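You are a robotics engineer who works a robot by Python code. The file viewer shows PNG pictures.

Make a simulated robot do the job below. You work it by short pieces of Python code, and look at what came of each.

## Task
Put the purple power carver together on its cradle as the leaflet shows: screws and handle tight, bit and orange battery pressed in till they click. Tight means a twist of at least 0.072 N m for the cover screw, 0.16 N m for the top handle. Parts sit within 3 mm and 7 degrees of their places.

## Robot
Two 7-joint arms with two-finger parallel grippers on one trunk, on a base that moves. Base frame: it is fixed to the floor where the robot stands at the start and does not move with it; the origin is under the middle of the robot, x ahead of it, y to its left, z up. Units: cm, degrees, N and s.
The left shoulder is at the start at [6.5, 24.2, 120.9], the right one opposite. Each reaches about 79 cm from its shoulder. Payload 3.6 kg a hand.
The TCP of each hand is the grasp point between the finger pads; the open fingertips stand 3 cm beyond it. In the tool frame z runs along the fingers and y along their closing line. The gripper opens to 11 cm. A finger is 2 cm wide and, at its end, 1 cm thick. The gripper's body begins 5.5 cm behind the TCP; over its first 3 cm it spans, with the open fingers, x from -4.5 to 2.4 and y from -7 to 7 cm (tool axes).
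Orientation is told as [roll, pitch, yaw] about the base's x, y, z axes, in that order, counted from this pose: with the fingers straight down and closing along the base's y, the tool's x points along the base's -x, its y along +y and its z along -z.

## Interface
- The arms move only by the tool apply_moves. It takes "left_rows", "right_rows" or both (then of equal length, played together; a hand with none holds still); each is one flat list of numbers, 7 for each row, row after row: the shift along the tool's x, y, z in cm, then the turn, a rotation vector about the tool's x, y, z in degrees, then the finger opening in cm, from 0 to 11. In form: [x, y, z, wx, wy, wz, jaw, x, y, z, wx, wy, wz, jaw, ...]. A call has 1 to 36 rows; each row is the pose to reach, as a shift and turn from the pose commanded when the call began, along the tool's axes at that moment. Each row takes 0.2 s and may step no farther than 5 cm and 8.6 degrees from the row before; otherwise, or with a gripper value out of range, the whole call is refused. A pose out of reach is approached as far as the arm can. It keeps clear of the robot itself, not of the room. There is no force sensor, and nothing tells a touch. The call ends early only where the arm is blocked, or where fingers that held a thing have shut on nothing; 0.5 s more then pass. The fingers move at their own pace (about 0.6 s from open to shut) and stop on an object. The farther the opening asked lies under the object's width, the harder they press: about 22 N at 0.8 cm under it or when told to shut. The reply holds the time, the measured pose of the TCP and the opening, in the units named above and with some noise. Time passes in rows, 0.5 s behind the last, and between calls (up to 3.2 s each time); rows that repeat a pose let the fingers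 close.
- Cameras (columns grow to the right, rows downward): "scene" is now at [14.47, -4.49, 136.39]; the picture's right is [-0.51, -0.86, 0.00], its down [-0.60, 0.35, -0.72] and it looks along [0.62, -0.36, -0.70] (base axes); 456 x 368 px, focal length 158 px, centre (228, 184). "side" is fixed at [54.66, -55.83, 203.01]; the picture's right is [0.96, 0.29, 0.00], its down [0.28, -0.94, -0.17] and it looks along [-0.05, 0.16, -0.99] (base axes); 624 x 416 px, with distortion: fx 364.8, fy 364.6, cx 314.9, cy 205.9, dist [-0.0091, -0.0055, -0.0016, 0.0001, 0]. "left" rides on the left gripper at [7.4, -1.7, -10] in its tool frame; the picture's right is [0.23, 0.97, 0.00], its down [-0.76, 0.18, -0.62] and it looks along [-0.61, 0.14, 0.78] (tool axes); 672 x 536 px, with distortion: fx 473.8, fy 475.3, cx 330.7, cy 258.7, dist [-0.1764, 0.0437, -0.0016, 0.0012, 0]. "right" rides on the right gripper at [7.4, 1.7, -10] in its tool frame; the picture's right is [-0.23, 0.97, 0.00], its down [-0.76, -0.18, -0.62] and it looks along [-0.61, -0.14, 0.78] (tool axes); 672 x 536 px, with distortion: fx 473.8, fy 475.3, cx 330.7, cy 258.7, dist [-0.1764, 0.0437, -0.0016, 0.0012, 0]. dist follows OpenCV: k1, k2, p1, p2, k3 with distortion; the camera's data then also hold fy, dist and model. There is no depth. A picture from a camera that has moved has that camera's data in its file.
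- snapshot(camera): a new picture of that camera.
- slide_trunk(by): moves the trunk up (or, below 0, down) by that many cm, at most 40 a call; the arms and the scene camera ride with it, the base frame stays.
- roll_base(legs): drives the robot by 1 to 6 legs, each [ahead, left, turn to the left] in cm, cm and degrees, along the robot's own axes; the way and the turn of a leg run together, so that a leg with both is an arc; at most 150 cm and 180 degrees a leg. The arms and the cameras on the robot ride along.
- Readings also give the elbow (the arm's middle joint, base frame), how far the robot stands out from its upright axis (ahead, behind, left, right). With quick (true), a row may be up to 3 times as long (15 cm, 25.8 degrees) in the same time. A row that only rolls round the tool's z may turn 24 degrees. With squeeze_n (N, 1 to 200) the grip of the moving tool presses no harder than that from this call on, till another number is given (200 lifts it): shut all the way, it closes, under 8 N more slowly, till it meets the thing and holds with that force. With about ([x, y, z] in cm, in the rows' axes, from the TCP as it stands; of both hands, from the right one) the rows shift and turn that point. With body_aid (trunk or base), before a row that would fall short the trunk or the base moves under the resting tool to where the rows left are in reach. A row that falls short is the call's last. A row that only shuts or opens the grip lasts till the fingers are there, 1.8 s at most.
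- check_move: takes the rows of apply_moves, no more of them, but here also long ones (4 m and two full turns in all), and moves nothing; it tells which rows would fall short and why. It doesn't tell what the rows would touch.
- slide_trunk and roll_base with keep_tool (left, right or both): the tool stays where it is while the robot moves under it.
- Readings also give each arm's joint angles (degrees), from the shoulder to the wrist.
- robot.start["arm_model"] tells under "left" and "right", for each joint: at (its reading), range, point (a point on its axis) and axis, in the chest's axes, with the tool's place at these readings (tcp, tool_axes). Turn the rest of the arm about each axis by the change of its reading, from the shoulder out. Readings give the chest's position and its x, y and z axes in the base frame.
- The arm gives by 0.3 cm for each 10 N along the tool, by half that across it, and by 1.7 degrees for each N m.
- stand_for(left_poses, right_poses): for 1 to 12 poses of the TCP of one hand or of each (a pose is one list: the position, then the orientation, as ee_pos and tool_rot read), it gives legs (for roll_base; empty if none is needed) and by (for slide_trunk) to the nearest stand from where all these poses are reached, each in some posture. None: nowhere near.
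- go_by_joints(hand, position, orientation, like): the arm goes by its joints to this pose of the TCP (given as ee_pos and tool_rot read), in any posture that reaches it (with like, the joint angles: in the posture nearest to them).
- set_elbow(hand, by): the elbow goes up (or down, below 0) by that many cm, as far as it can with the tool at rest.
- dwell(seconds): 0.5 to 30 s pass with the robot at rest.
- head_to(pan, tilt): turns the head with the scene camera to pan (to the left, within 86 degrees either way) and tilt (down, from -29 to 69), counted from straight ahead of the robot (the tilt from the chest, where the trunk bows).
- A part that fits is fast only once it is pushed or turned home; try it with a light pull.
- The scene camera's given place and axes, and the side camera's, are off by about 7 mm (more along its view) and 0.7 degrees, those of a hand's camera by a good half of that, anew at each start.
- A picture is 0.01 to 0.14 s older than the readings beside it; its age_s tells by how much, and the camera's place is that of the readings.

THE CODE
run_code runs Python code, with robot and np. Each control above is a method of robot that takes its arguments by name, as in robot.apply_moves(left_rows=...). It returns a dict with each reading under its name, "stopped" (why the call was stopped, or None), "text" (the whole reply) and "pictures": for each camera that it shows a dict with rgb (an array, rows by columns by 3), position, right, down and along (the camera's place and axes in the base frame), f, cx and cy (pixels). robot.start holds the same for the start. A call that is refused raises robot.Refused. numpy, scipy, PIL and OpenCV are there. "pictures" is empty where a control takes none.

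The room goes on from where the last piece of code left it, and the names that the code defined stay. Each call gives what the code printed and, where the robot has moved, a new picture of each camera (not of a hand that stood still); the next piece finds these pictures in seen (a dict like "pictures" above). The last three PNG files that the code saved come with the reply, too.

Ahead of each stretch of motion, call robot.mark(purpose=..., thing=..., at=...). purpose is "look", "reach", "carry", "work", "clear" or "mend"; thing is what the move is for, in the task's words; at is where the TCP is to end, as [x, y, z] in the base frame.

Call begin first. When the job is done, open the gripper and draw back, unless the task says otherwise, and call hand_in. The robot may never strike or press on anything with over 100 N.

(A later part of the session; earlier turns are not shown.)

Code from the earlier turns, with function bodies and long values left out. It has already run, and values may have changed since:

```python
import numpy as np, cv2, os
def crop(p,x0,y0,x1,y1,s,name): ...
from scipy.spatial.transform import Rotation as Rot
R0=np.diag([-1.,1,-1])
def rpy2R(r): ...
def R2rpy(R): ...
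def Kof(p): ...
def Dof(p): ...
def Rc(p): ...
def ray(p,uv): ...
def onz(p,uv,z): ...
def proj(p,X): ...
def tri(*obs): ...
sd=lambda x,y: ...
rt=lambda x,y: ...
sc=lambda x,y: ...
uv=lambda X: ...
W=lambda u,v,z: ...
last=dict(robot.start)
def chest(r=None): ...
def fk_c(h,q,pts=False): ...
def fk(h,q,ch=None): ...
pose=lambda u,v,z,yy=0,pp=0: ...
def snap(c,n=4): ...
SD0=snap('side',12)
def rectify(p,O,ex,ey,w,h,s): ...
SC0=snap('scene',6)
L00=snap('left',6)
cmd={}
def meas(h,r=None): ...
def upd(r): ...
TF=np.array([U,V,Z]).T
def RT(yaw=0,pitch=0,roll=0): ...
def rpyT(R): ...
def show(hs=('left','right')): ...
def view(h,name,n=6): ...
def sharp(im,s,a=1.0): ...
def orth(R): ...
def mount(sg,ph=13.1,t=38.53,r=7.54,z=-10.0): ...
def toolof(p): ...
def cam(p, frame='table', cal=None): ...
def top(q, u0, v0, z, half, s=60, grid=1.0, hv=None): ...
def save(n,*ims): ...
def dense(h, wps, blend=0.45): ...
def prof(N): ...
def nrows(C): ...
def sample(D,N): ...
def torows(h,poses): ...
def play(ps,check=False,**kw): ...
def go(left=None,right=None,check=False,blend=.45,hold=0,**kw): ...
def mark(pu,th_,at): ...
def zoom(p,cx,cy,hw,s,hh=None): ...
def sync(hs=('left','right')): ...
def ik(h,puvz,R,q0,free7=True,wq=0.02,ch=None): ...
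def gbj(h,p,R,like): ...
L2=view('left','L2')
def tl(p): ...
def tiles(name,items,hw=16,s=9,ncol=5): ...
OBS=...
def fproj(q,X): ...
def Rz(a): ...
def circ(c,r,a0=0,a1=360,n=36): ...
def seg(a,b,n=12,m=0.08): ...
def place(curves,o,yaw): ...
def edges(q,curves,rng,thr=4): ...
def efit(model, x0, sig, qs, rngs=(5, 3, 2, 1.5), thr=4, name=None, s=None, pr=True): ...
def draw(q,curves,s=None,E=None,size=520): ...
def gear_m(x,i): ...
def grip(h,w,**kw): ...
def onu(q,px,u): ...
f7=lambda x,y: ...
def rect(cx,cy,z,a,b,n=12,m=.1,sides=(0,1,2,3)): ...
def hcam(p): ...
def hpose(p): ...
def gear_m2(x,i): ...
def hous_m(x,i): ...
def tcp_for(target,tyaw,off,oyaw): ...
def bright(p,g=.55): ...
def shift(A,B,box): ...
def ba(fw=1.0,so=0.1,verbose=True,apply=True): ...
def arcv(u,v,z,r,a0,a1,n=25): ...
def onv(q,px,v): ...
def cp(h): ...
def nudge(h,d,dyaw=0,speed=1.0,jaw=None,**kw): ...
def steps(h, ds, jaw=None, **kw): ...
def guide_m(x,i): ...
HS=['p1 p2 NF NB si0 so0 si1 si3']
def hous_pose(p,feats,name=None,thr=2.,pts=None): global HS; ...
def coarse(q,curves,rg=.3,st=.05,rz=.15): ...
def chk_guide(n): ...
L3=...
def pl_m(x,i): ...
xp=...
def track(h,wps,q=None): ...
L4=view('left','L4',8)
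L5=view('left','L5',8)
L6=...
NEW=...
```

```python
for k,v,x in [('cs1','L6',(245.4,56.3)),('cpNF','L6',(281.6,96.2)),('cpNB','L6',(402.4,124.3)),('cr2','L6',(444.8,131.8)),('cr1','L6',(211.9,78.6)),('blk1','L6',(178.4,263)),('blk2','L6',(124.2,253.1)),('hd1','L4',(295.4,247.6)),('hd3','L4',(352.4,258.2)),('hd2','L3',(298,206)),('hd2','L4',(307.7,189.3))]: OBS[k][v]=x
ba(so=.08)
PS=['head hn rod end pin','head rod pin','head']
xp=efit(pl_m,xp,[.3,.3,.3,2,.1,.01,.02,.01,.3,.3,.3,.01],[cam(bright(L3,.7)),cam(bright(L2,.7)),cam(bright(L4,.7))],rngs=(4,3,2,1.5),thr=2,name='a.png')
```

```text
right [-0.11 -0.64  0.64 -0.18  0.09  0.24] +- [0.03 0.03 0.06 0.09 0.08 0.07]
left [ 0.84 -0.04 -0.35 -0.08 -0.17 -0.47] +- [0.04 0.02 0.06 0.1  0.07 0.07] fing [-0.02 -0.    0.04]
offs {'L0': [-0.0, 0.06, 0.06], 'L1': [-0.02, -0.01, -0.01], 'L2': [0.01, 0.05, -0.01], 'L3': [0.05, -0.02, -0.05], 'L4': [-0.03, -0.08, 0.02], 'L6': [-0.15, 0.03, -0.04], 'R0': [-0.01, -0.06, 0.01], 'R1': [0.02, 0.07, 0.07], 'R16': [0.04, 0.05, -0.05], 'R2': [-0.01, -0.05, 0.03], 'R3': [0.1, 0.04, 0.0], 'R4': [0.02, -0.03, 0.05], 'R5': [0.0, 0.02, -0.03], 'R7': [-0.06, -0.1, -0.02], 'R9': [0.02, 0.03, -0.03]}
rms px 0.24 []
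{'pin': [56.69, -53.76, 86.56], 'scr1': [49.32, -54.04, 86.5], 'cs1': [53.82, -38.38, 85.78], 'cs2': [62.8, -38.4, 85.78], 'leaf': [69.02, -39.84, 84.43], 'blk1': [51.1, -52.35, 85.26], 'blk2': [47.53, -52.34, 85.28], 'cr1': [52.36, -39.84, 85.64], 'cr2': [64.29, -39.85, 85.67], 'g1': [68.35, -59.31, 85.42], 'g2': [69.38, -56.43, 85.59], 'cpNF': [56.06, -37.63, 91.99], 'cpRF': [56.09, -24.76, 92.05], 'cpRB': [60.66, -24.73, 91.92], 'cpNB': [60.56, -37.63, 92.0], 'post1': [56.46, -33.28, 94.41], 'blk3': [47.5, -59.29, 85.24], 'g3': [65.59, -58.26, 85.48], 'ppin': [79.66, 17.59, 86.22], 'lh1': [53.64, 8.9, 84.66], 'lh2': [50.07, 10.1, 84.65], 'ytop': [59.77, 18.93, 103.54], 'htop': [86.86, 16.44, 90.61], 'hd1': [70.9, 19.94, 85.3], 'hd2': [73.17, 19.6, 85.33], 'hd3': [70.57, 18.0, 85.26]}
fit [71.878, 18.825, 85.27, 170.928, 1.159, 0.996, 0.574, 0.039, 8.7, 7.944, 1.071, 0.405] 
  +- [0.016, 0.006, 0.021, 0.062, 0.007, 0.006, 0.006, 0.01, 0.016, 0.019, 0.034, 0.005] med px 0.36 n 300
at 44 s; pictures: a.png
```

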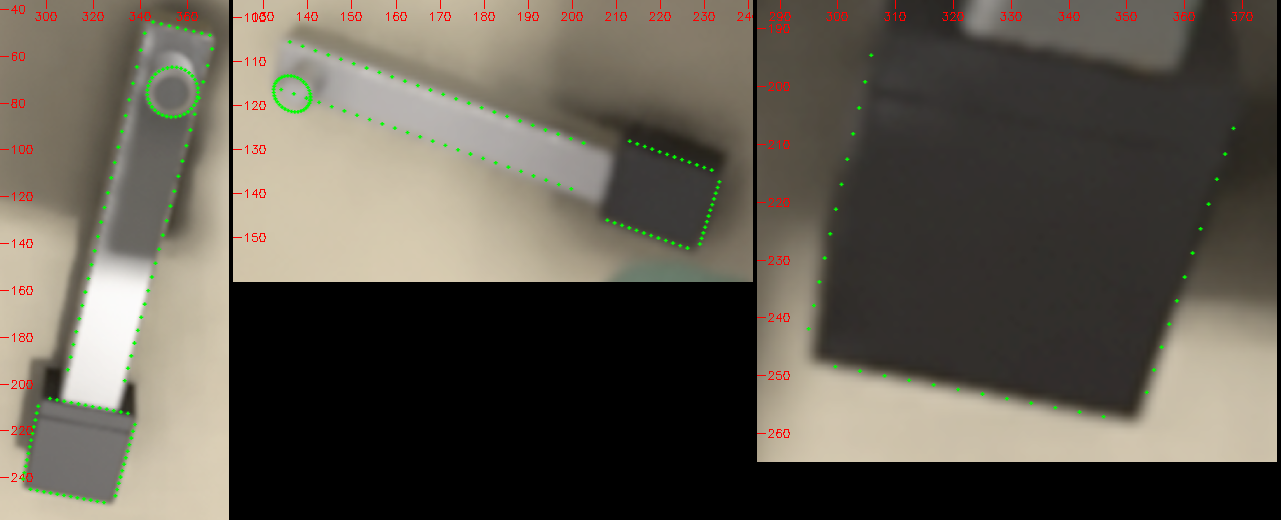

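```python
def inh_pl(p):
    q=hcam(p);a=onz(q,(296.5,246.3),-2.15);b=onz(q,(347,256.3),-2.15);c=onz(q,(318,188.7),-2.15);d=onz(q,(354,195.6),-2.15);e=onz(q,(367,2),-2.15);f=onz(q,(413,2),-2.15)
    print(a,b,c,d,e,f)
inh_pl(L6)
def rod_m(x,i):
    return place([seg((-6.3,.6,-1.2),(-1.6,.6,-1.2),24,.03)*[1,-1,1],seg((-6.3,.6,0),(-1.6,.6,0),24,.03),seg((1.15,-.8,0),(1.15,.8,0)),seg((-1.15,-.5,0),(-1.15,.5,0))],x[:3],x[3])
ph=efit(rod_m,[.1,0,-2.15,0],[.3,.3,.03,2],[hcam(bright(L5))],rngs=(4,3,2),thr=2,name='b.png')
def chk_pl(p,feats='NF NB p2'):
    y=hous_pose(p,feats,name='a.png',thr=1.2);t,R=hpose(p);t=t+p.get('off',0)
    o=np.r_[y[:2],y[3]];A=Rz(y[2])
    pin=A.T@(t+R@(ph[:3]+Rz(ph[3])@[-7.95,0,-1.2])-o);g=A.T@(t+R@(ph[:3]+Rz(ph[3])@[-3.9,0,-1.2])-o);hd=A.T@(t+R@(ph[:3]+[0,0,-1.2])-o)
    print('in housing axes: pin',pin,'mid',g,'head',hd);d=A@np.array([4.68-pin[0],-g[1],0]);print('move',d,'bottom z',g[2]);return d,g[2]
d,zb=chk_pl(L6)
```

```text
[ 1.31 -0.76 -2.15] [ 1.32  0.97 -2.15] [-0.99 -0.54 -2.15] [-1.02  0.59 -2.15] [-6.45 -0.53 -2.15] [-6.73  0.56 -2.15]
fit [0.177, -0.019, -2.158, -0.306] 
  +- [0.017, 0.01, 0.024, 0.122] med px 0.14 n 71
fit [58.329, -27.326, -90.086, -0.001] 
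  +- [0.015, 0.008, 0.089, 0.029] med px 0.45 n 88
in housing axes: pin [ 4.67  0.02 94.64] mid [ 8.72 -0.01 94.66] head [12.62 -0.04 94.68]
move [ 0.01 -0.01  0.  ] bottom z 94.6611059335186
at 44 s; pictures: b.png, a.png
```

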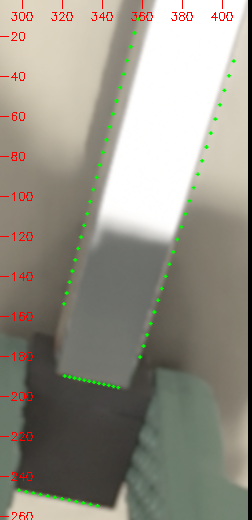

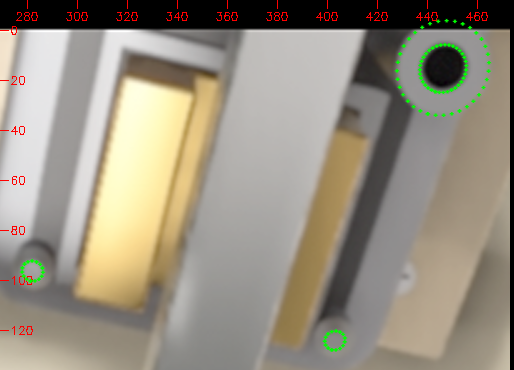

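```python
r=steps('left',[(0,0,-.6,.1),(0,0,-1.2,.2),(0,0,-1.45,.2)])
L7=view('left','L7',10);tl(L7)
d,zb=chk_pl(L7,'NF NB so3 si3')
save('b.png',zoom(bright(L7,.6),350,90,110,4.5,90))
```

```text
t 44.9 stopped None
left uvz [ 58.3  -39.57  96.61] rpyT [ -0.1  -0.2 -90.2] w 1.96 err [-0.2   0.23  0.06] [-0.2   0.1  -0.25] 
   q [89.2, -11.0, -91.8, 81.5, -131.7, 107.2, 148.1] elb [ 56.62 -10.69 116.89]
tool [ 58.31 -39.73  96.68] [ -0.12  -0.19 -90.2 ] vs cmd [-0.19  0.07  0.13] [-0.19  0.12 -0.25] w 1.96
fit [58.377, -27.04, -90.108, -0.31] 
  +- [0.018, 0.037, 0.117, 0.093] med px 0.25 n 47
in housing axes: pin [ 4.93 -0.01 93.61] mid [ 8.98 -0.04 93.62] head [12.88 -0.07 93.63]
move [0.04 0.25 0.  ] bottom z 93.6208739453076
at 45 s; pictures: scene, left, side, a.png, b.png
```

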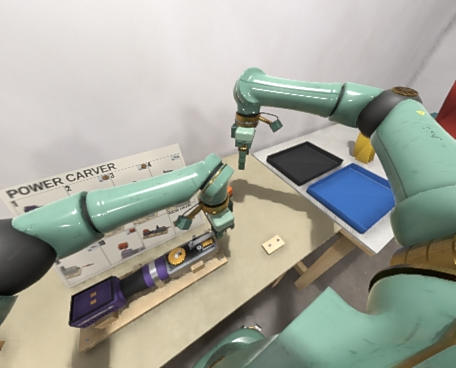

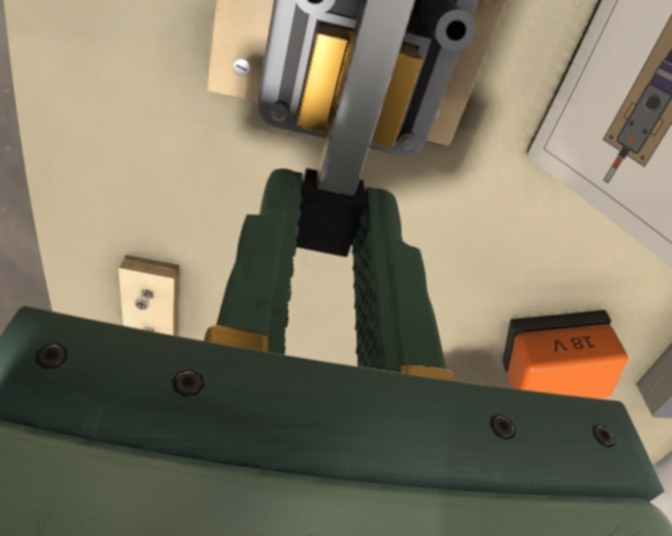

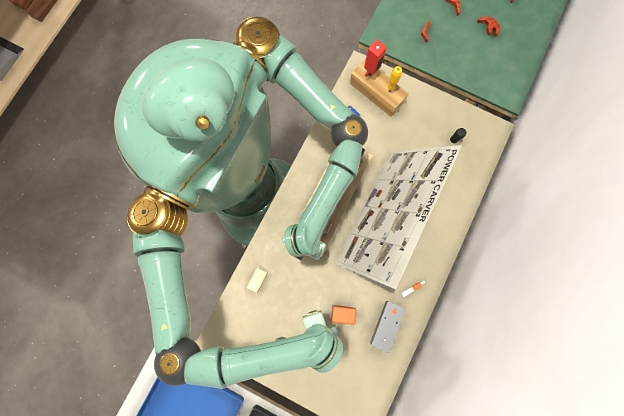

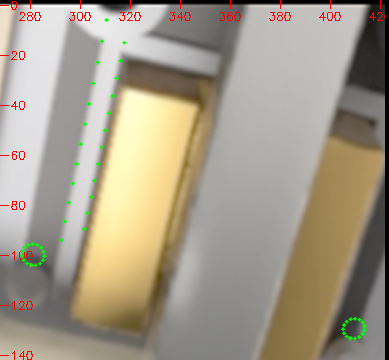

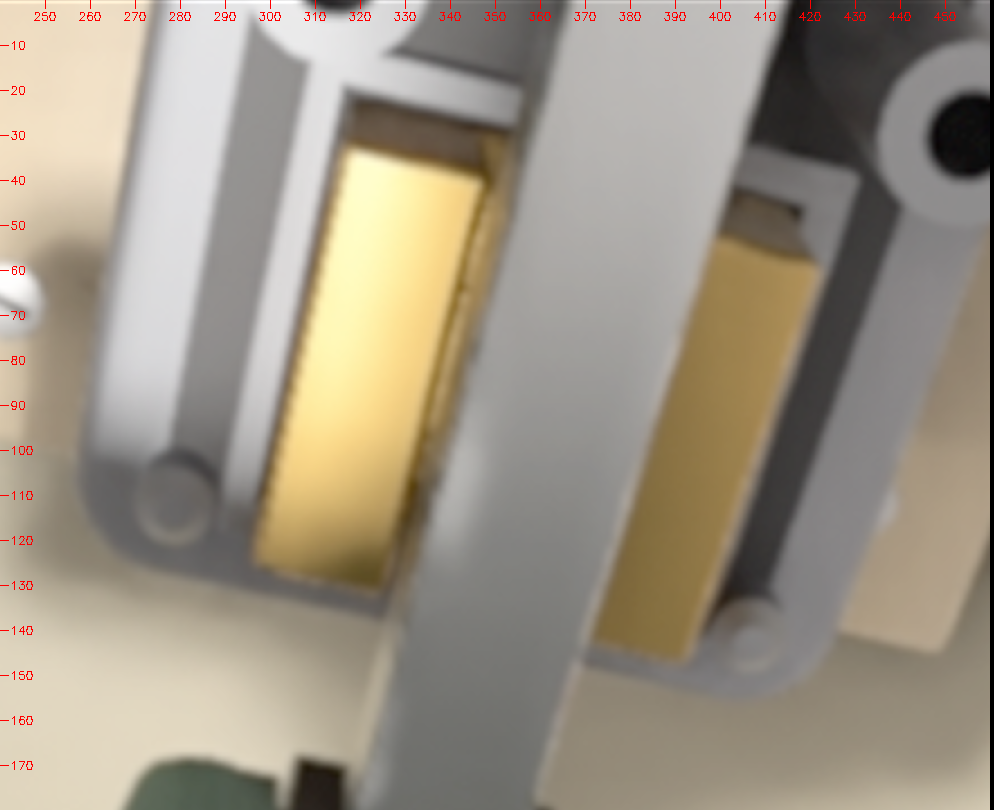

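```python
_hm=hous_m
def hous_m(x,i):
    global HS
    ks=HS[i].split();keep=HS;HS=list(HS);HS[i]=' '.join(k for k in ks if k[0]!='g')
    try: c=_hm(x,i)
    finally: HS=keep
    z=x[12]+1.3;sx=x[11];a,b,s=1.47,1.57,.68;F={}
    for sg,n in((-1,'F'),(1,'B')):
        F['go'+n]=[seg((sx-a,sg*b,z),(sx+a,sg*b,z),16)];F['gi'+n]=[seg((sx-a,sg*s,z),(sx+a,sg*s,z),16)]
        F['ge'+n]=[seg((sx+k*a,sg*.85,z),(sx+k*a,sg*b,z),7,.15) for k in(1,-1)]
    return c+place([cc for k in ks if k[0]=='g' for cc in F[k]],(x[0],x[1],0),x[2])
d,zb=chk_pl(L7,'p2 goF giF geF goB geB so3')
```

```text
fit [58.352, -27.442, -90.008, -0.05] 
  +- [0.014, 0.006, 0.092, 0.021] med px 0.51 n 154
in housing axes: pin [ 4.53  0.   93.35] mid [ 8.58 -0.03 93.36] head [12.48 -0.07 93.37]
move [ 0.03 -0.15  0.  ] bottom z 93.36030232830898
at 45 s; pictures: a.png
```

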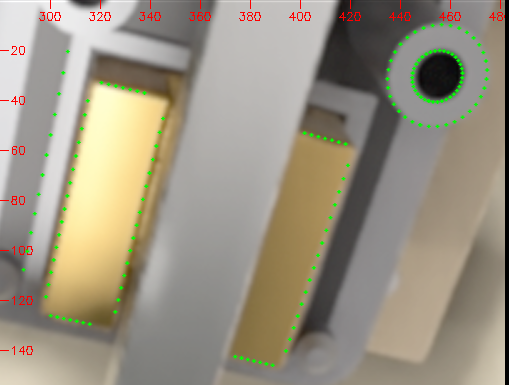

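```python
r=steps('left',[(.03,-.1,-.25),(.03,-.13,-.6),(.03,-.13,-1.1),(.03,-.13,-1.5)])
L8=view('left','L8',10);tl(L8);print(shift(L7,L8,(290,170,375,265)))
d,zb=chk_pl(L8,'p1 p2 goF geF goB geB so3')
save('b.png',zoom(bright(L8,.6),350,100,130,4,100))
```

```text
t 46.2 stopped None
left uvz [ 58.35 -39.9   95.04] rpyT [ -0.   -0.1 -89.8] w 1.96 err [-0.18  0.03 -0.01] [-0.1  -0.    0.15] 
   q [87.6, -11.6, -93.0, 80.2, -132.7, 105.9, 148.7] elb [ 56.49 -11.06 115.98]
tool [ 58.32 -39.92  95.08] [ -0.03   0.05 -89.8 ] vs cmd [-0.21  0.01  0.03] [0.05 0.03 0.15] w 1.96
((0.06367747296294368, -0.7259999773399741), 0.7152315236904003)
fit [58.339, -27.371, -89.928, -0.041] 
  +- [0.01, 0.004, 0.072, 0.015] med px 0.72 n 169
in housing axes: pin [ 4.77 -0.03 91.77] mid [ 8.82 -0.04 91.77] head [12.72 -0.05 91.77]
move [0.04 0.09 0.  ] bottom z 91.76893350367295
at 46 s; pictures: scene, left, side, a.png, b.png
```

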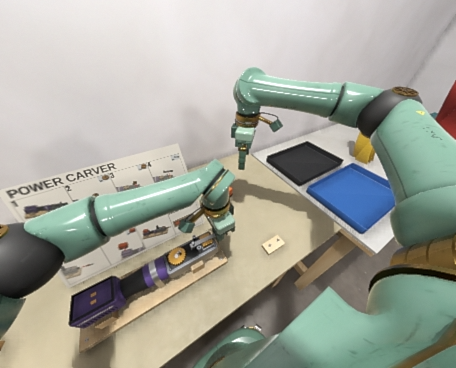

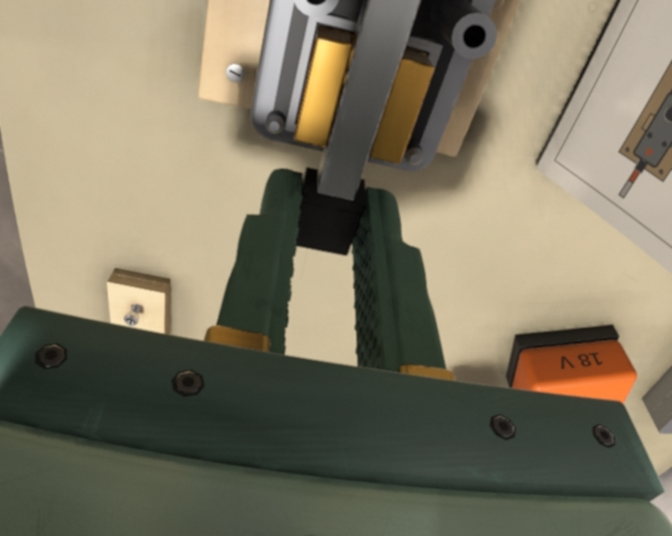

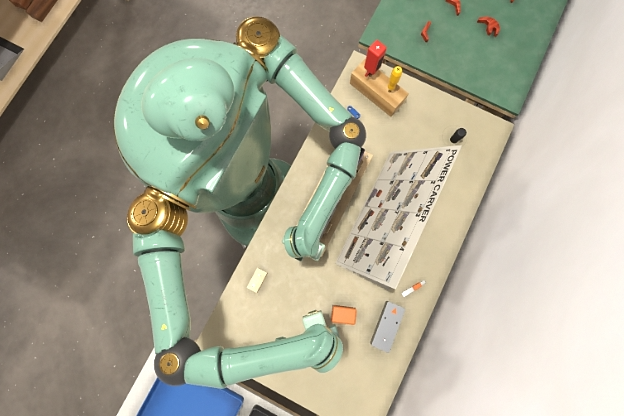

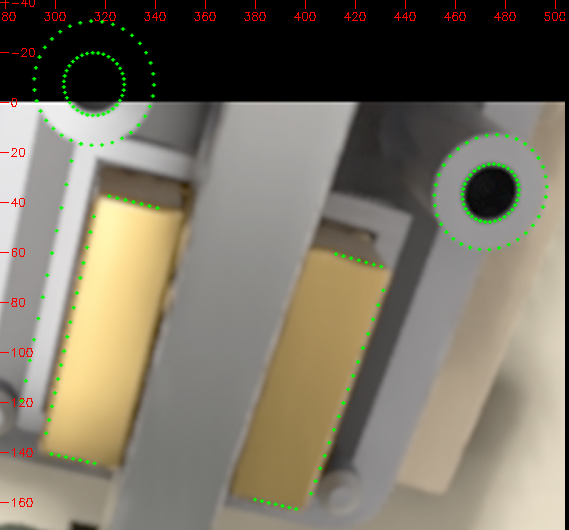

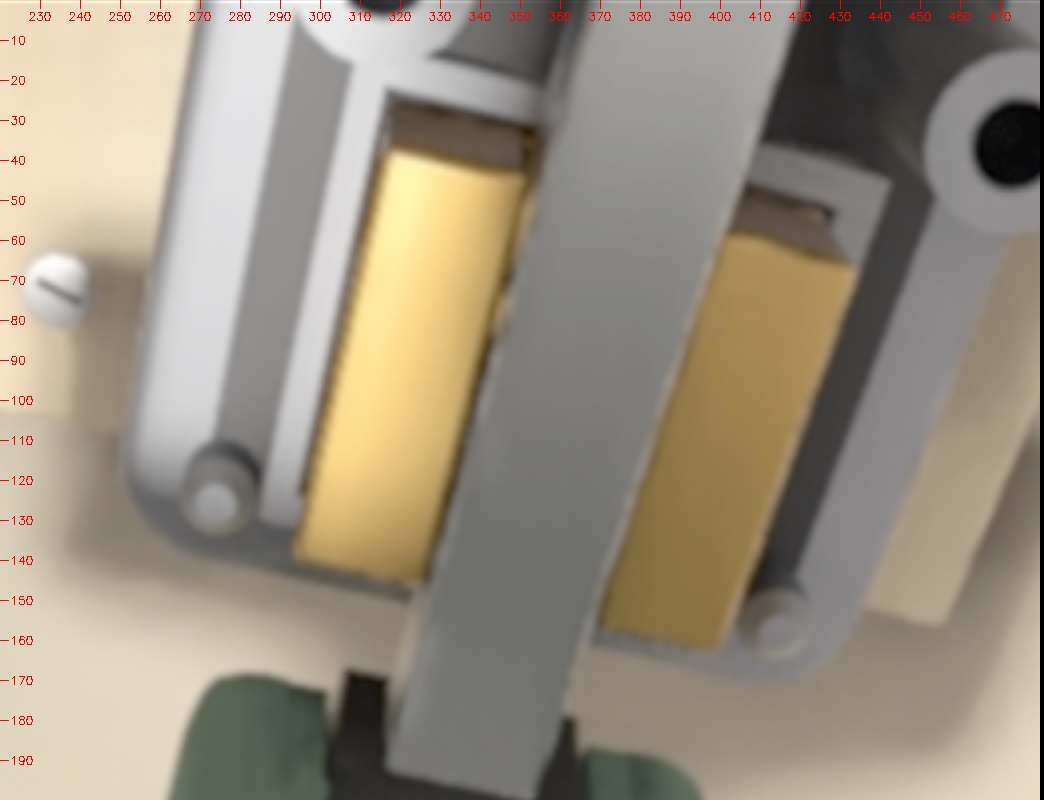

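```python
def Ry(a): return Rot.from_euler('y',a,degrees=True).as_matrix()
def rod_m2(x,i):
    c=[seg((-6.3,-.6,-1.2),(-1.6,-.6,-1.2),24,.03)[RS],seg((-6.3,.6,0),(-1.6,.6,0),24,.03),seg((1.15,-.8,0),(1.15,.8,0)),seg((-1.15,-.5,0),(-1.15,.5,0)),seg((-1.15,-1,-1.2),(-1.15,-.65,-1.2),6,.15)]
    return place([(k+[0,0,.5])@Ry(x[4]).T-[0,0,.5] for k in c],x[:3],x[3])
RS=slice(0,24);a=efit(rod_m2,np.r_[ph,0],[.1,.03,.03,.3,5],[hcam(bright(L6))],rngs=(4,3,2),thr=2)
a=efit(rod_m2,np.r_[ph,0],[.1,.03,.03,.3,5],[hcam(bright(L7))],rngs=(4,3,2),thr=2)
RS=slice(19,24);b=efit(rod_m2,np.r_[ph,7],[.1,.03,.03,.3,5],[hcam(bright(L8))],rngs=(4,3,2),thr=2,name='a.png')
C8=view('scene','C8',10);S8=view('side','S8',6)
save('b.png',zoom(bright(C8,.7),200,240,35,11),zoom(S8,315,225,35,11))
save('c.png',zoom(bright(L7,.45),350,135,75,4,135),zoom(bright(L8,.45),350,135,75,4,135))
```

```text
fit [0.211, 0.009, -2.207, -0.24, -1.119] 
  +- [0.017, 0.009, 0.025, 0.153, 0.395] med px 0.23 n 81
fit [0.187, 0.013, -2.174, 0.047, -0.583] 
  +- [0.019, 0.009, 0.026, 0.145, 0.384] med px 0.21 n 82
fit [0.177, -0.009, -2.168, 0.093, 6.603] 
  +- [0.018, 0.012, 0.027, 0.166, 0.321] med px 0.11 n 64
at 46 s; pictures: a.png, b.png, c.png
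```

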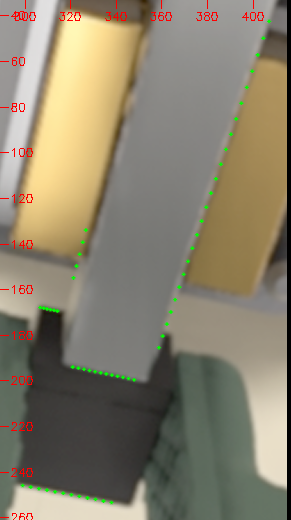

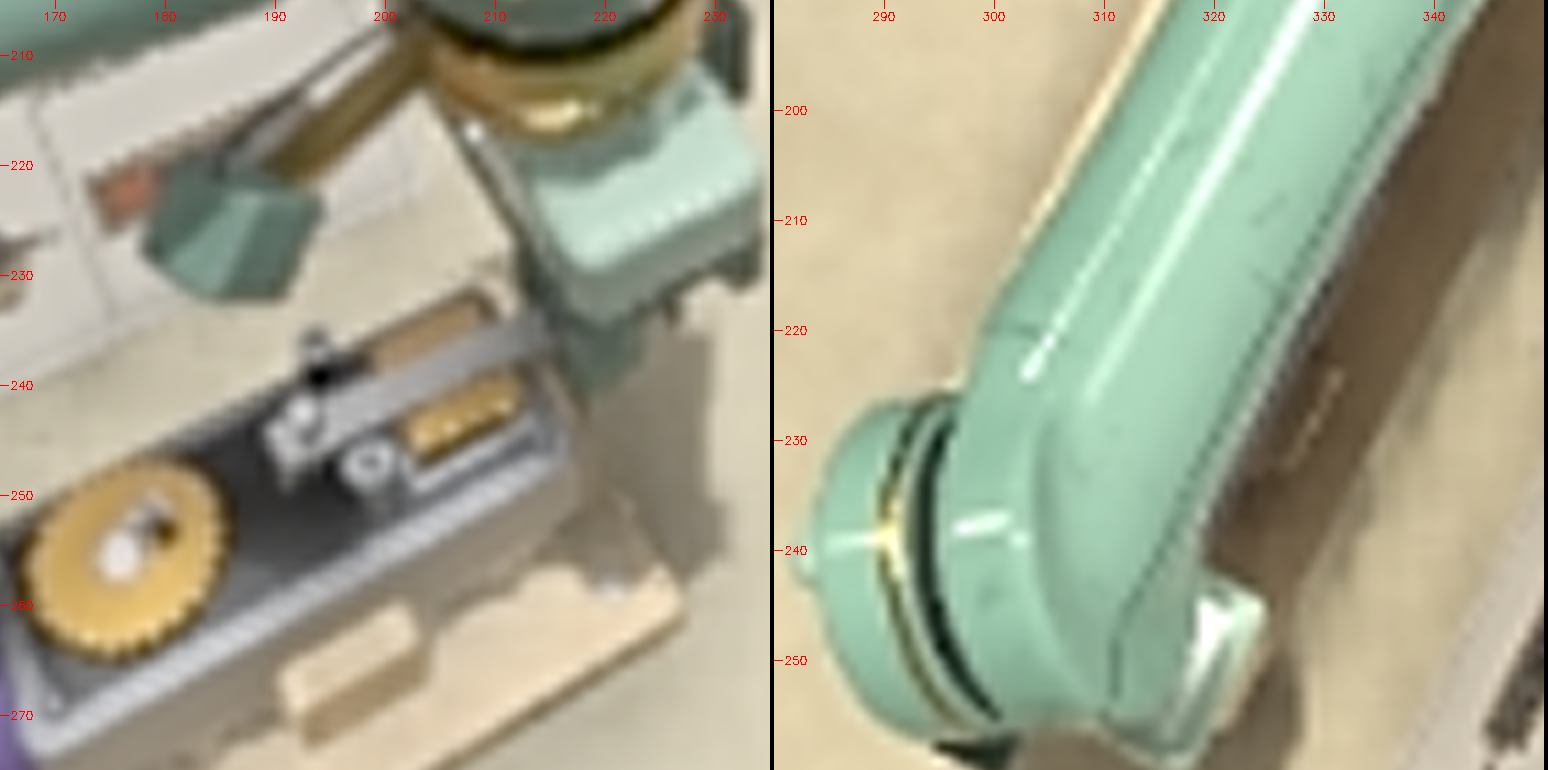

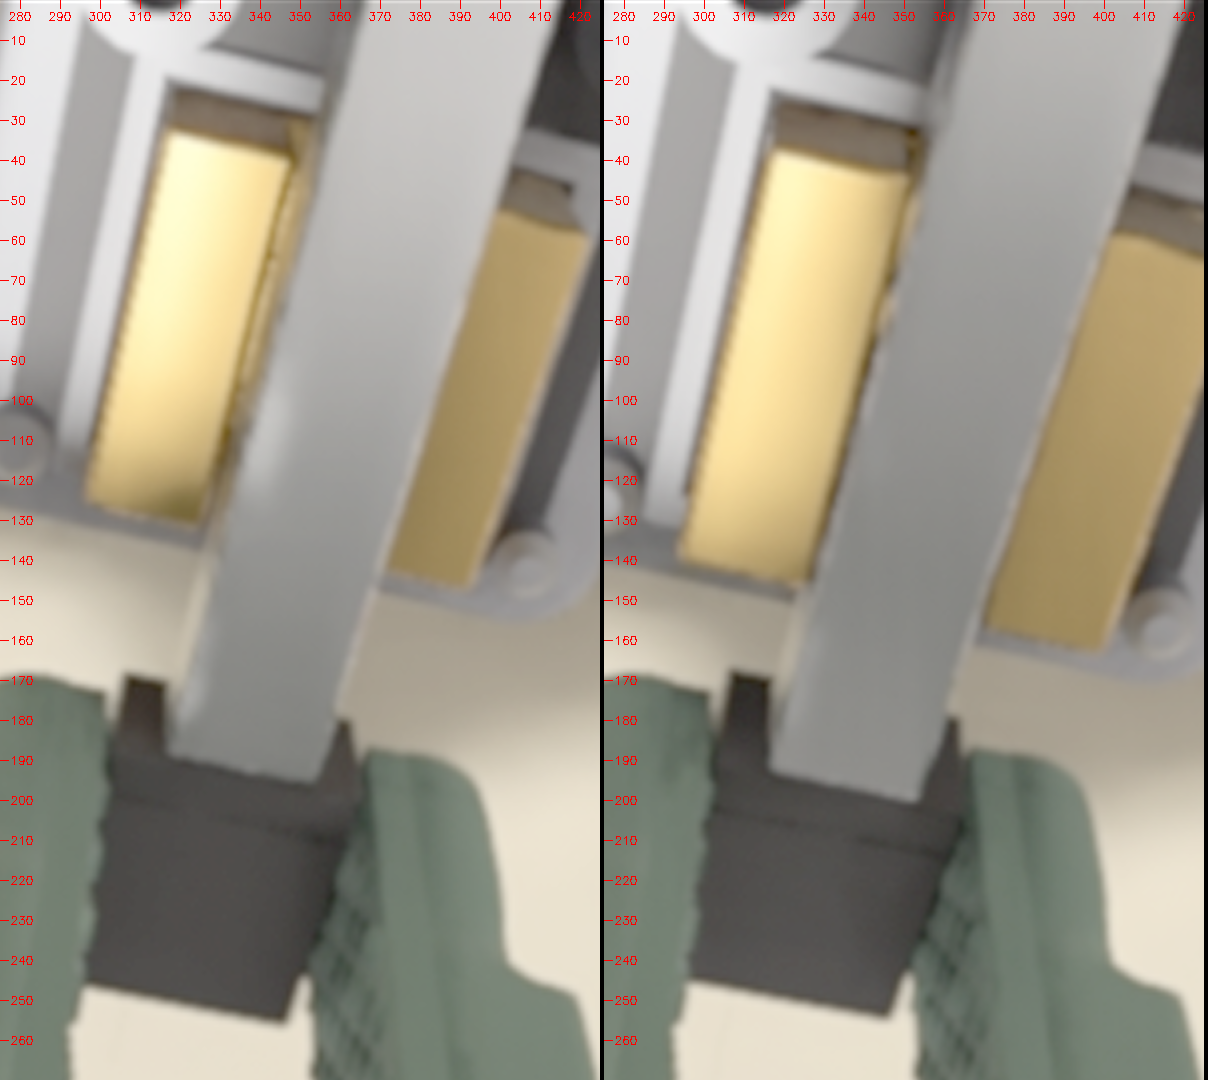

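```python
def about(h,pt_hand,dRs,dps):
    # turn (hand axes, z up) about a point given in hand axes, plus a shift in table axes
    p0,Rr,j=cmd[h];H=Rr@R0;c=p0+H@np.array(pt_hand,float);ps=[]
    for dR,dp in zip(dRs,dps):
        H2=H@dR;ps.append((c+TF@np.array(dp,float)-H2@np.array(pt_hand,float),H2@R0,j))
    return ps
r=play({'left':about('left',(.18,0,-2.7),[Ry(-a) for a in(2,4.3,6.5)],[(.02,.02,0),(.03,.04,0),(.03,.06,0)])})
L9=view('left','L9',10);tl(L9)
b=efit(rod_m2,b,[.1,.03,.03,.3,5],[hcam(bright(L9))],rngs=(4,3,2),thr=2)
def chk_pl(p,feats,b):
    y=hous_pose(p,feats,name='a.png',thr=1.2);t,R=hpose(p)
    o=np.r_[y[:2],y[3]];A=Rz(y[2]);f=lambda x:A.T@(t+R@(b[:3]+Rz(b[3])@(Ry(b[4])@np.array([x,0,-.7])-[0,0,.5]))-o)
    print('in housing axes: pin',f(-7.95),'mid',f(-3.9),'head',f(0))
chk_pl(L9,'p2 goF geF goB geB so3',b)
save('b.png',zoom(bright(L9,.6),350,100,130,4,100))
```

```text
t 47.0 stopped None
left uvz [ 58.37 -39.53  95.15] rpyT [  0.   -6.4 -89.6] w 1.96 err [-0.19  0.04  0.14] [0.1  0.   0.35] 
   q [84.7, -6.8, -90.1, 86.2, -134.2, 101.3, 151.5] elb [ 56.62  -8.34 114.16]
tool [ 58.35 -39.54  95.27] [  0.12  -6.43 -89.71] vs cmd [-0.21  0.02  0.26] [ 0.07 -0.12  0.25] w 1.96
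fit [0.186, -0.005, -2.177, 0.129, 6.613] 
  +- [0.019, 0.013, 0.027, 0.164, 0.323] med px 0.1 n 61
fit [58.359, -27.409, -90.278, 0.118] 
  +- [0.011, 0.006, 0.077, 0.013] med px 0.37 n 143
in housing axes: pin [ 4.67 -0.05 91.84] mid [ 8.72  0.   91.82] head [12.62  0.05 91.81]
at 47 s; pictures: scene, left, side, a.png, b.png
```

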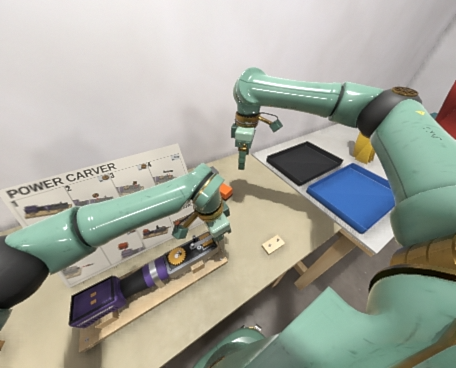

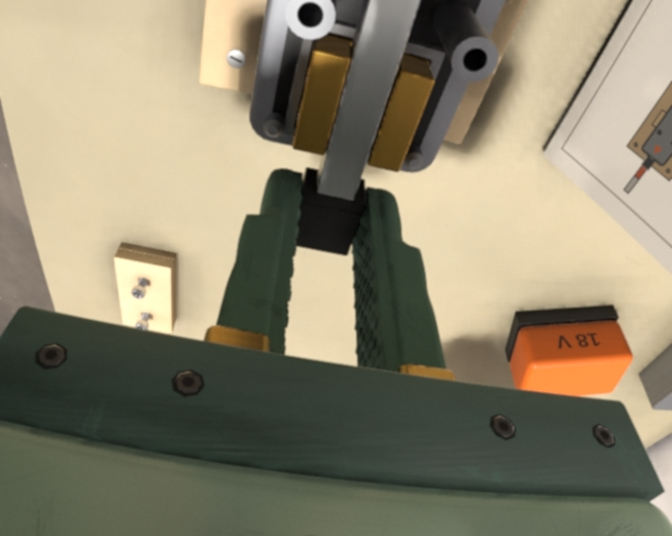

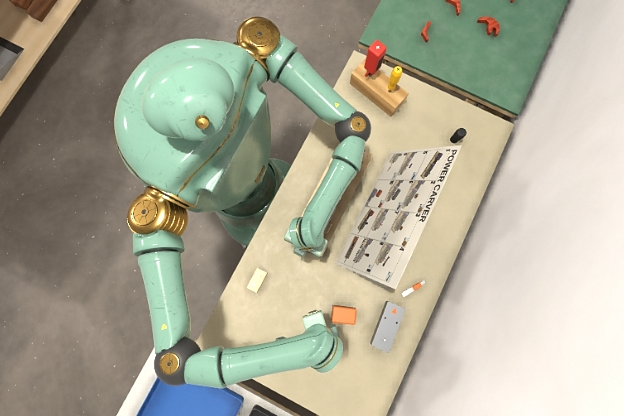

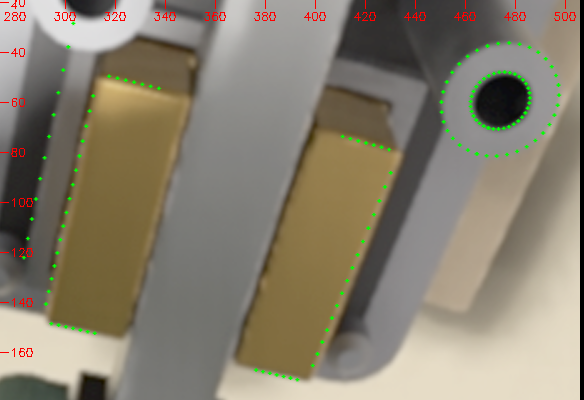

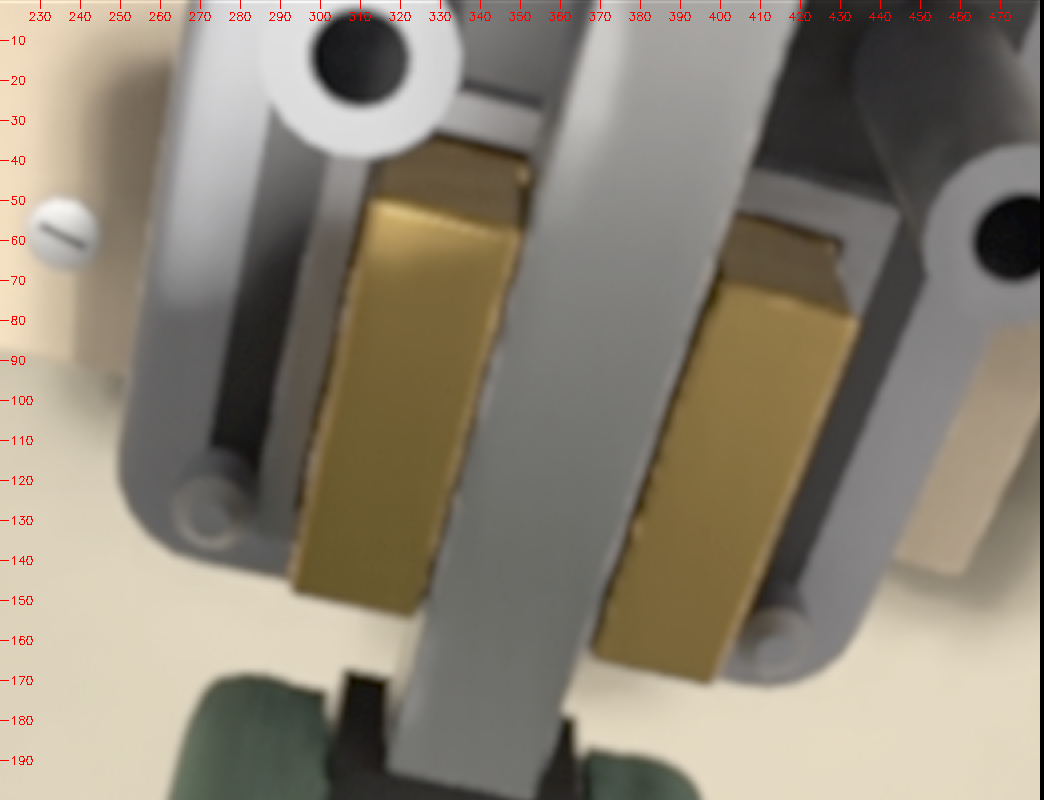

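```python
mark('clear','plunger',(58.4,-31,102))
r=steps('left',[(0,0,-.05,0,3.2),(0,0,-.05)])
r=go(left=[((58.5,-39,100.5),None,None,3.),((58.5,-31,102),RT(258),None,4)])
L10=view('left','L10',10);tl(L10)
save('a.png',zoom(bright(L10,.7),340,150,110,3.6,150))
```

```text
t 47.8 stopped None
left uvz [ 58.32 -39.57  95.05] rpyT [ -0.1  -6.3 -89.7] w 3.17 err [-0.24 -0.    0.09] [0.2  0.1  0.24] 
   q [84.7, -6.9, -90.2, 85.8, -134.1, 101.3, 151.3] elb [ 56.59  -8.47 114.52]
t 49.3 stopped None
left uvz [ 58.55 -30.92 102.29] rpyT [  -0.1   -0.3 -101.7] w 3.17 err [0.05 0.08 0.29] [-0.27  0.16  0.3 ] 
   q [96.8, 5.3, -89.2, 100.6, -125.9, 110.3, 137.5] elb [ 58.43  -1.93 120.75]
tool [ 58.66 -30.93 102.28] [  -0.05   -0.29 -101.71] vs cmd [0.16 0.07 0.28] [-0.27  0.11  0.29] w 3.17
at 49 s; pictures: scene, left, side, a.png
```

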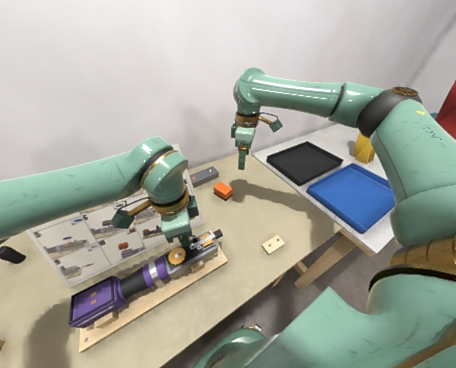

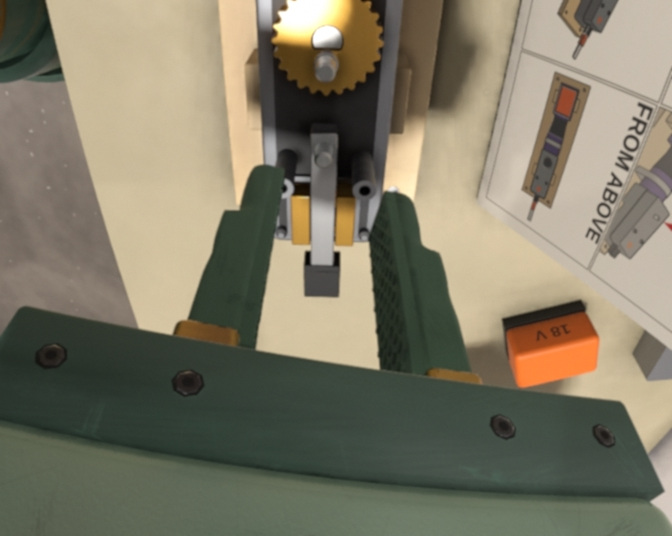

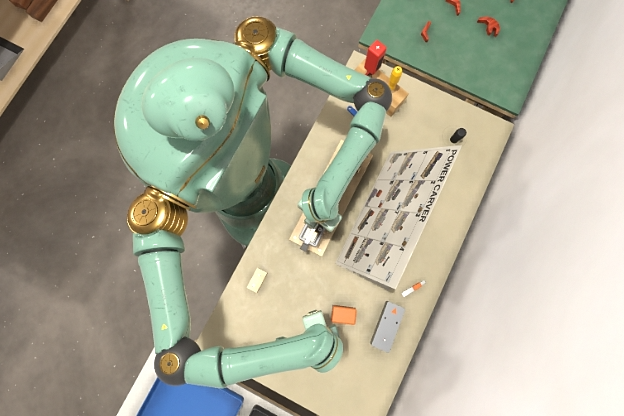

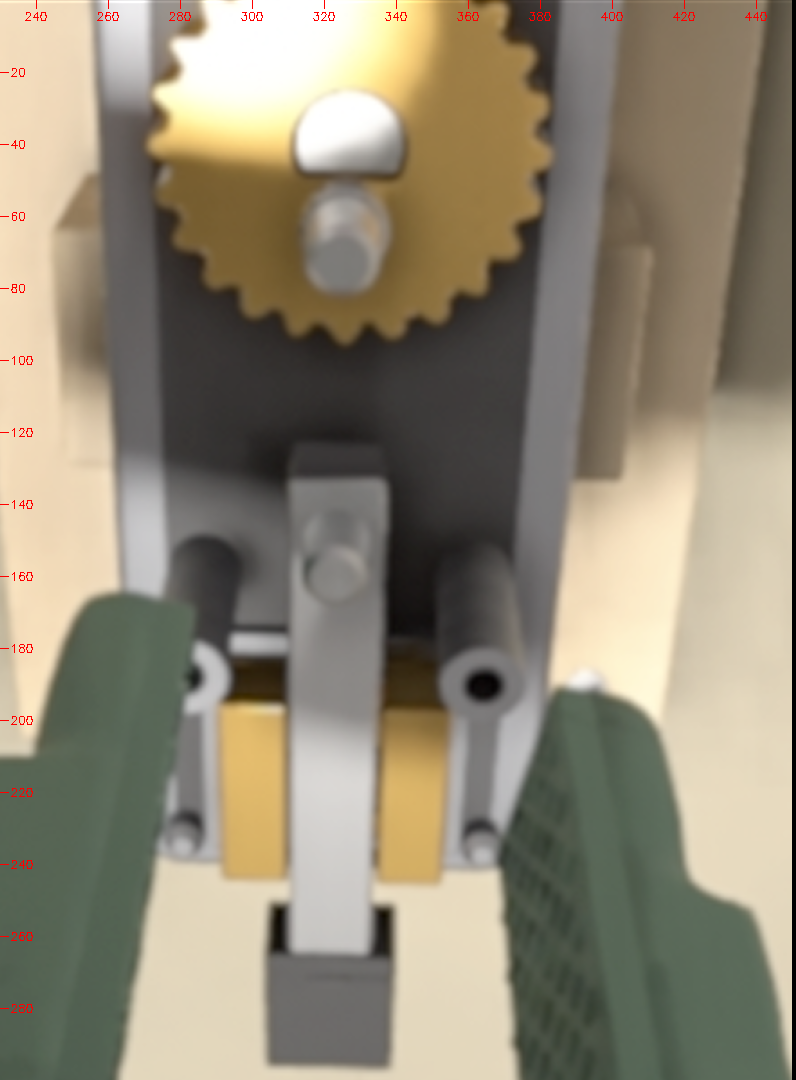

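```python
y=hous_pose(L10,'shaft p2 NF NB goF geF goB geB',thr=1.2)
q=cam(L10);o=np.r_[y[:2],y[3]];A=Rz(y[2])
for px in[(325.2,72.8),(323.6,159.5)]: print(A.T@(onz(q,px,93.95+y[3])-o))
print('head end',A.T@(onz(q,(321.3,295.7),92.95+y[3])-o))
save('a.png',zoom(bright(L00,.8),410,185,85,4.4,105),zoom(bright(L2,.7),385,240,115,3.3,140))
save('b.png',zoom(SC0,118,222,42,9),zoom(SD0,380,78,42,9))
```

```text
fit [58.406, -27.327, -90.081, -0.05] 
  +- [0.005, 0.009, 0.052, 0.017] med px 0.29 n 212
[ 0.92 -0.02 93.95]
[ 4.72  0.01 93.95]
head end [13.78  0.05 92.95]
at 49 s; pictures: a.png, b.png
```

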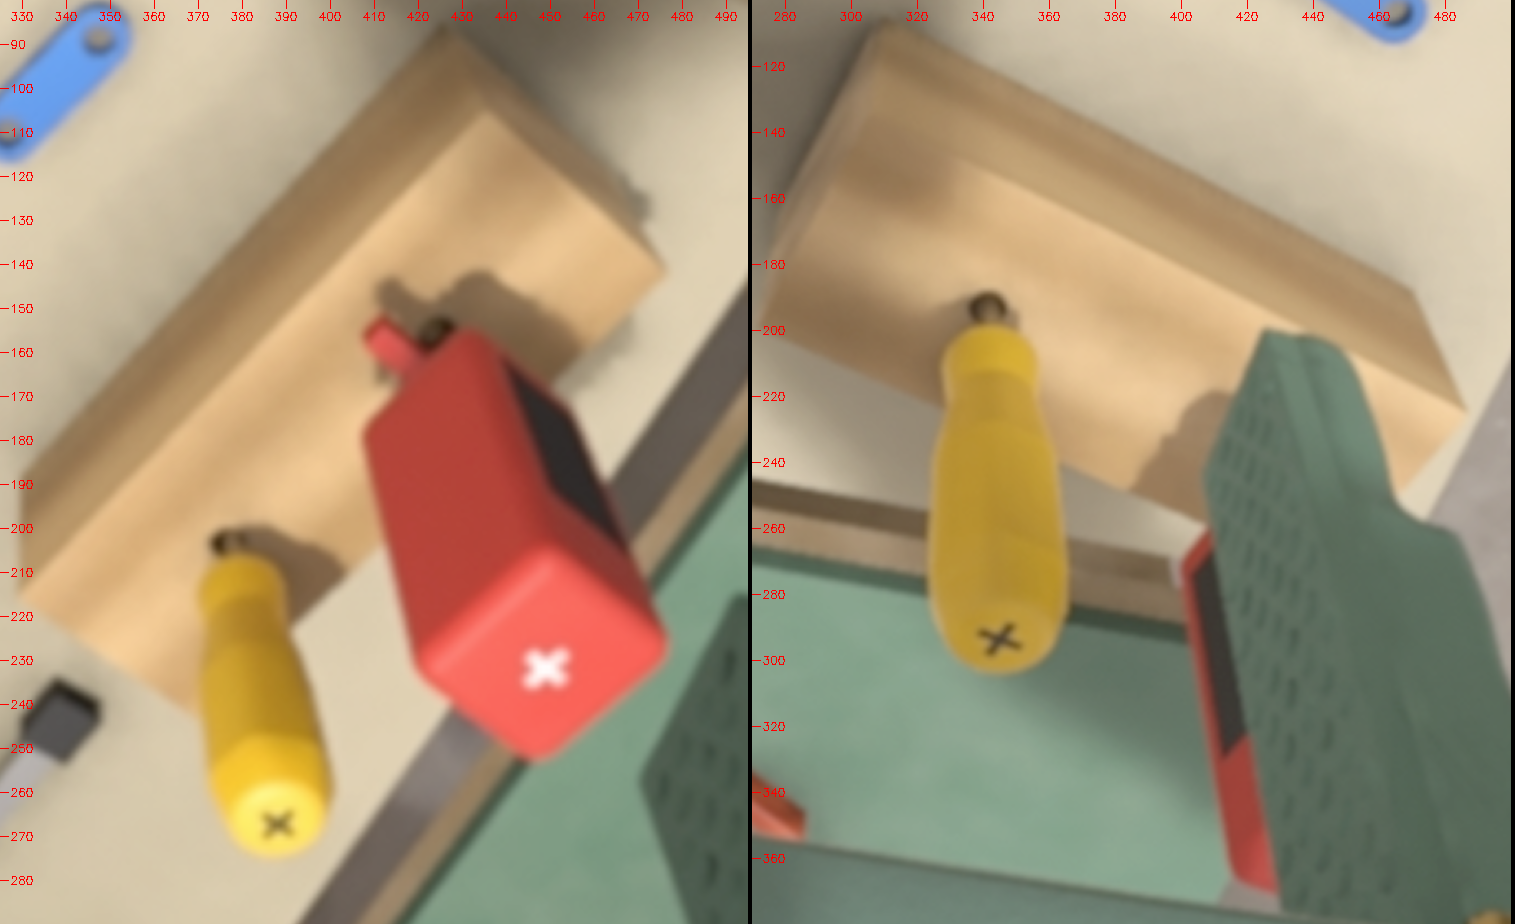

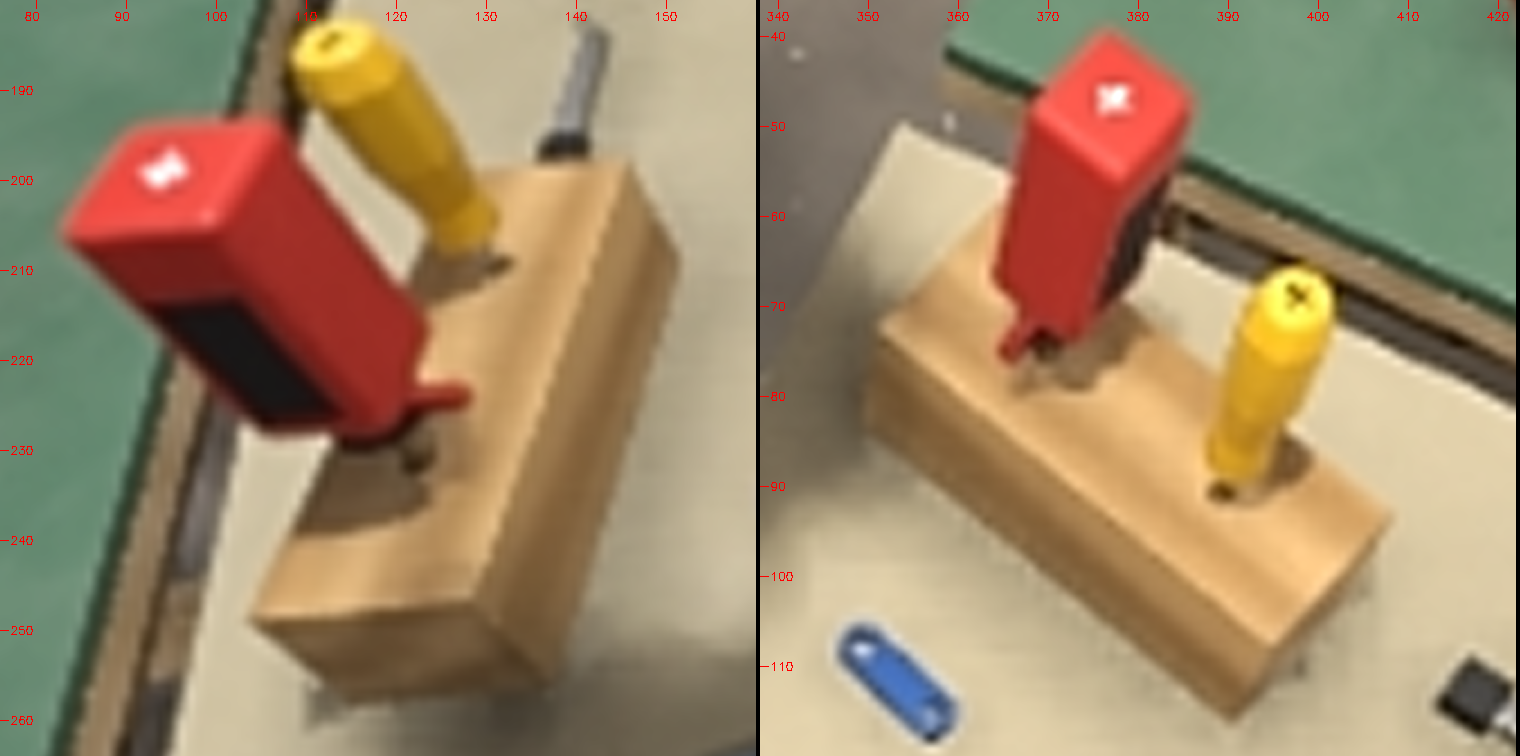

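```python
q0_,q2_=cam(L00),cam(L2)
print('yhole',tri((q0_,(376.5,203.5)),(q2_,(341.5,193))))
print('blk corner',tri((q0_,(435.3,105)),(q2_,(486.5,224))))
zb_=91.3
print('block top',[onz(q0_,px,zb_) for px in[(435.3,105),(477,141.5),(329,215.5)]],'rhole',onz(q0_,(424.3,155.5),zb_))
rh=onz(q0_,(424.3,155.5),zb_);o,d=ray(q0_,(449.3,231.6));s=((rh-o)[:2]@d[:2])/(d[:2]@d[:2]);RED=o+d*s;print('red top',RED)
print([onz(q0_,px,RED[2]) for px in[(449,204),(477,227),(448,254),(420,231)]])
def segdist_box(a,b,c,half,yaw,z0,z1):
    t=np.linspace(0,1,40)[:,None];X=(a*(1-t)+b*t-np.r_[c[:2],0])@Rz(yaw)
    d=np.c_[np.maximum(np.abs(X[:,:2])-half,0),np.maximum(np.maximum(X[:,2]-z1,z0-X[:,2]),0)];return np.linalg.norm(d,axis=1).min()
np.set_printoptions(precision=1)
for q3 in(-80,-95,-110,-125,-140):
    q,e,el=ik('left',(51.85,9.5,87.15),RT(161.4),[90-(q3+110)*1.1,80,q3,129,-140,80,0],wq=.05);ps=fk('left',q)[2]@TF
    print(q,el,ps[4],round(segdist_box(ps[4],ps[5],RED,1.7,-10,93,RED[2]),1))
for q,e,ps in track('left',[((53,-5,104),RT(190),None),((51.85,8.5,94),RT(161.4),None),((51.85,9.5,87.15),None,None)])[-1:]: print(q,ps[3],ps[4],ps[5])
np.set_printoptions(precision=2)
```

```text
yhole (array([59.95, 18.62, 90.97]), array([0.03, 0.03]))
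blk corner (array([45.82, 18.75, 90.77]), array([0.07, 0.07]))
block top [array([45.71, 18.64, 91.3 ]), array([47.39, 25.32, 91.3 ]), array([63.86, 13.86, 91.3 ])] rhole [51.58 20.63 91.3 ]
red top [ 51.61  20.61 106.65]
[array([ 49.11,  18.98, 106.65]), array([ 50.1 ,  22.67, 106.65]), array([ 53.85,  21.91, 106.65]), array([ 52.67,  18.12, 106.65])]
[  57.2   81.7  -79.9  128.8 -138.1   84.2    7.4] [ 32.7  28.5 116.6] [ 40.   23.8 112.5] 5.1
[  72.3   81.8  -96.1  128.8 -136.5   81.5    9.4] [ 33.2  28.5 117.6] [ 40.4  23.8 113.2] 5.2
[  87.3   81.2 -112.3  128.8 -134.9   78.7   11.5] [ 33.8  28.4 118.6] [ 40.9  23.7 113.9] 5.2
[ 102.    79.8 -128.4  128.8 -133.1   75.2   13.9] [ 34.6  28.3 119.8] [ 41.4  23.7 114.8] 5.4
[ 115.6   76.9 -144.   128.8 -130.6   70.4   17.3] [ 35.7  28.  121.5] [ 42.2  23.5 116. ] 5.6
[  79.3   81.6 -103.6  128.8 -135.8   80.3   10.3] [ 33.5  28.5 118.1] [ 40.6  23.8 113.5] [ 51.8   9.5 106.2]
at 49 s; pictures: none, as the robot has not moved
```

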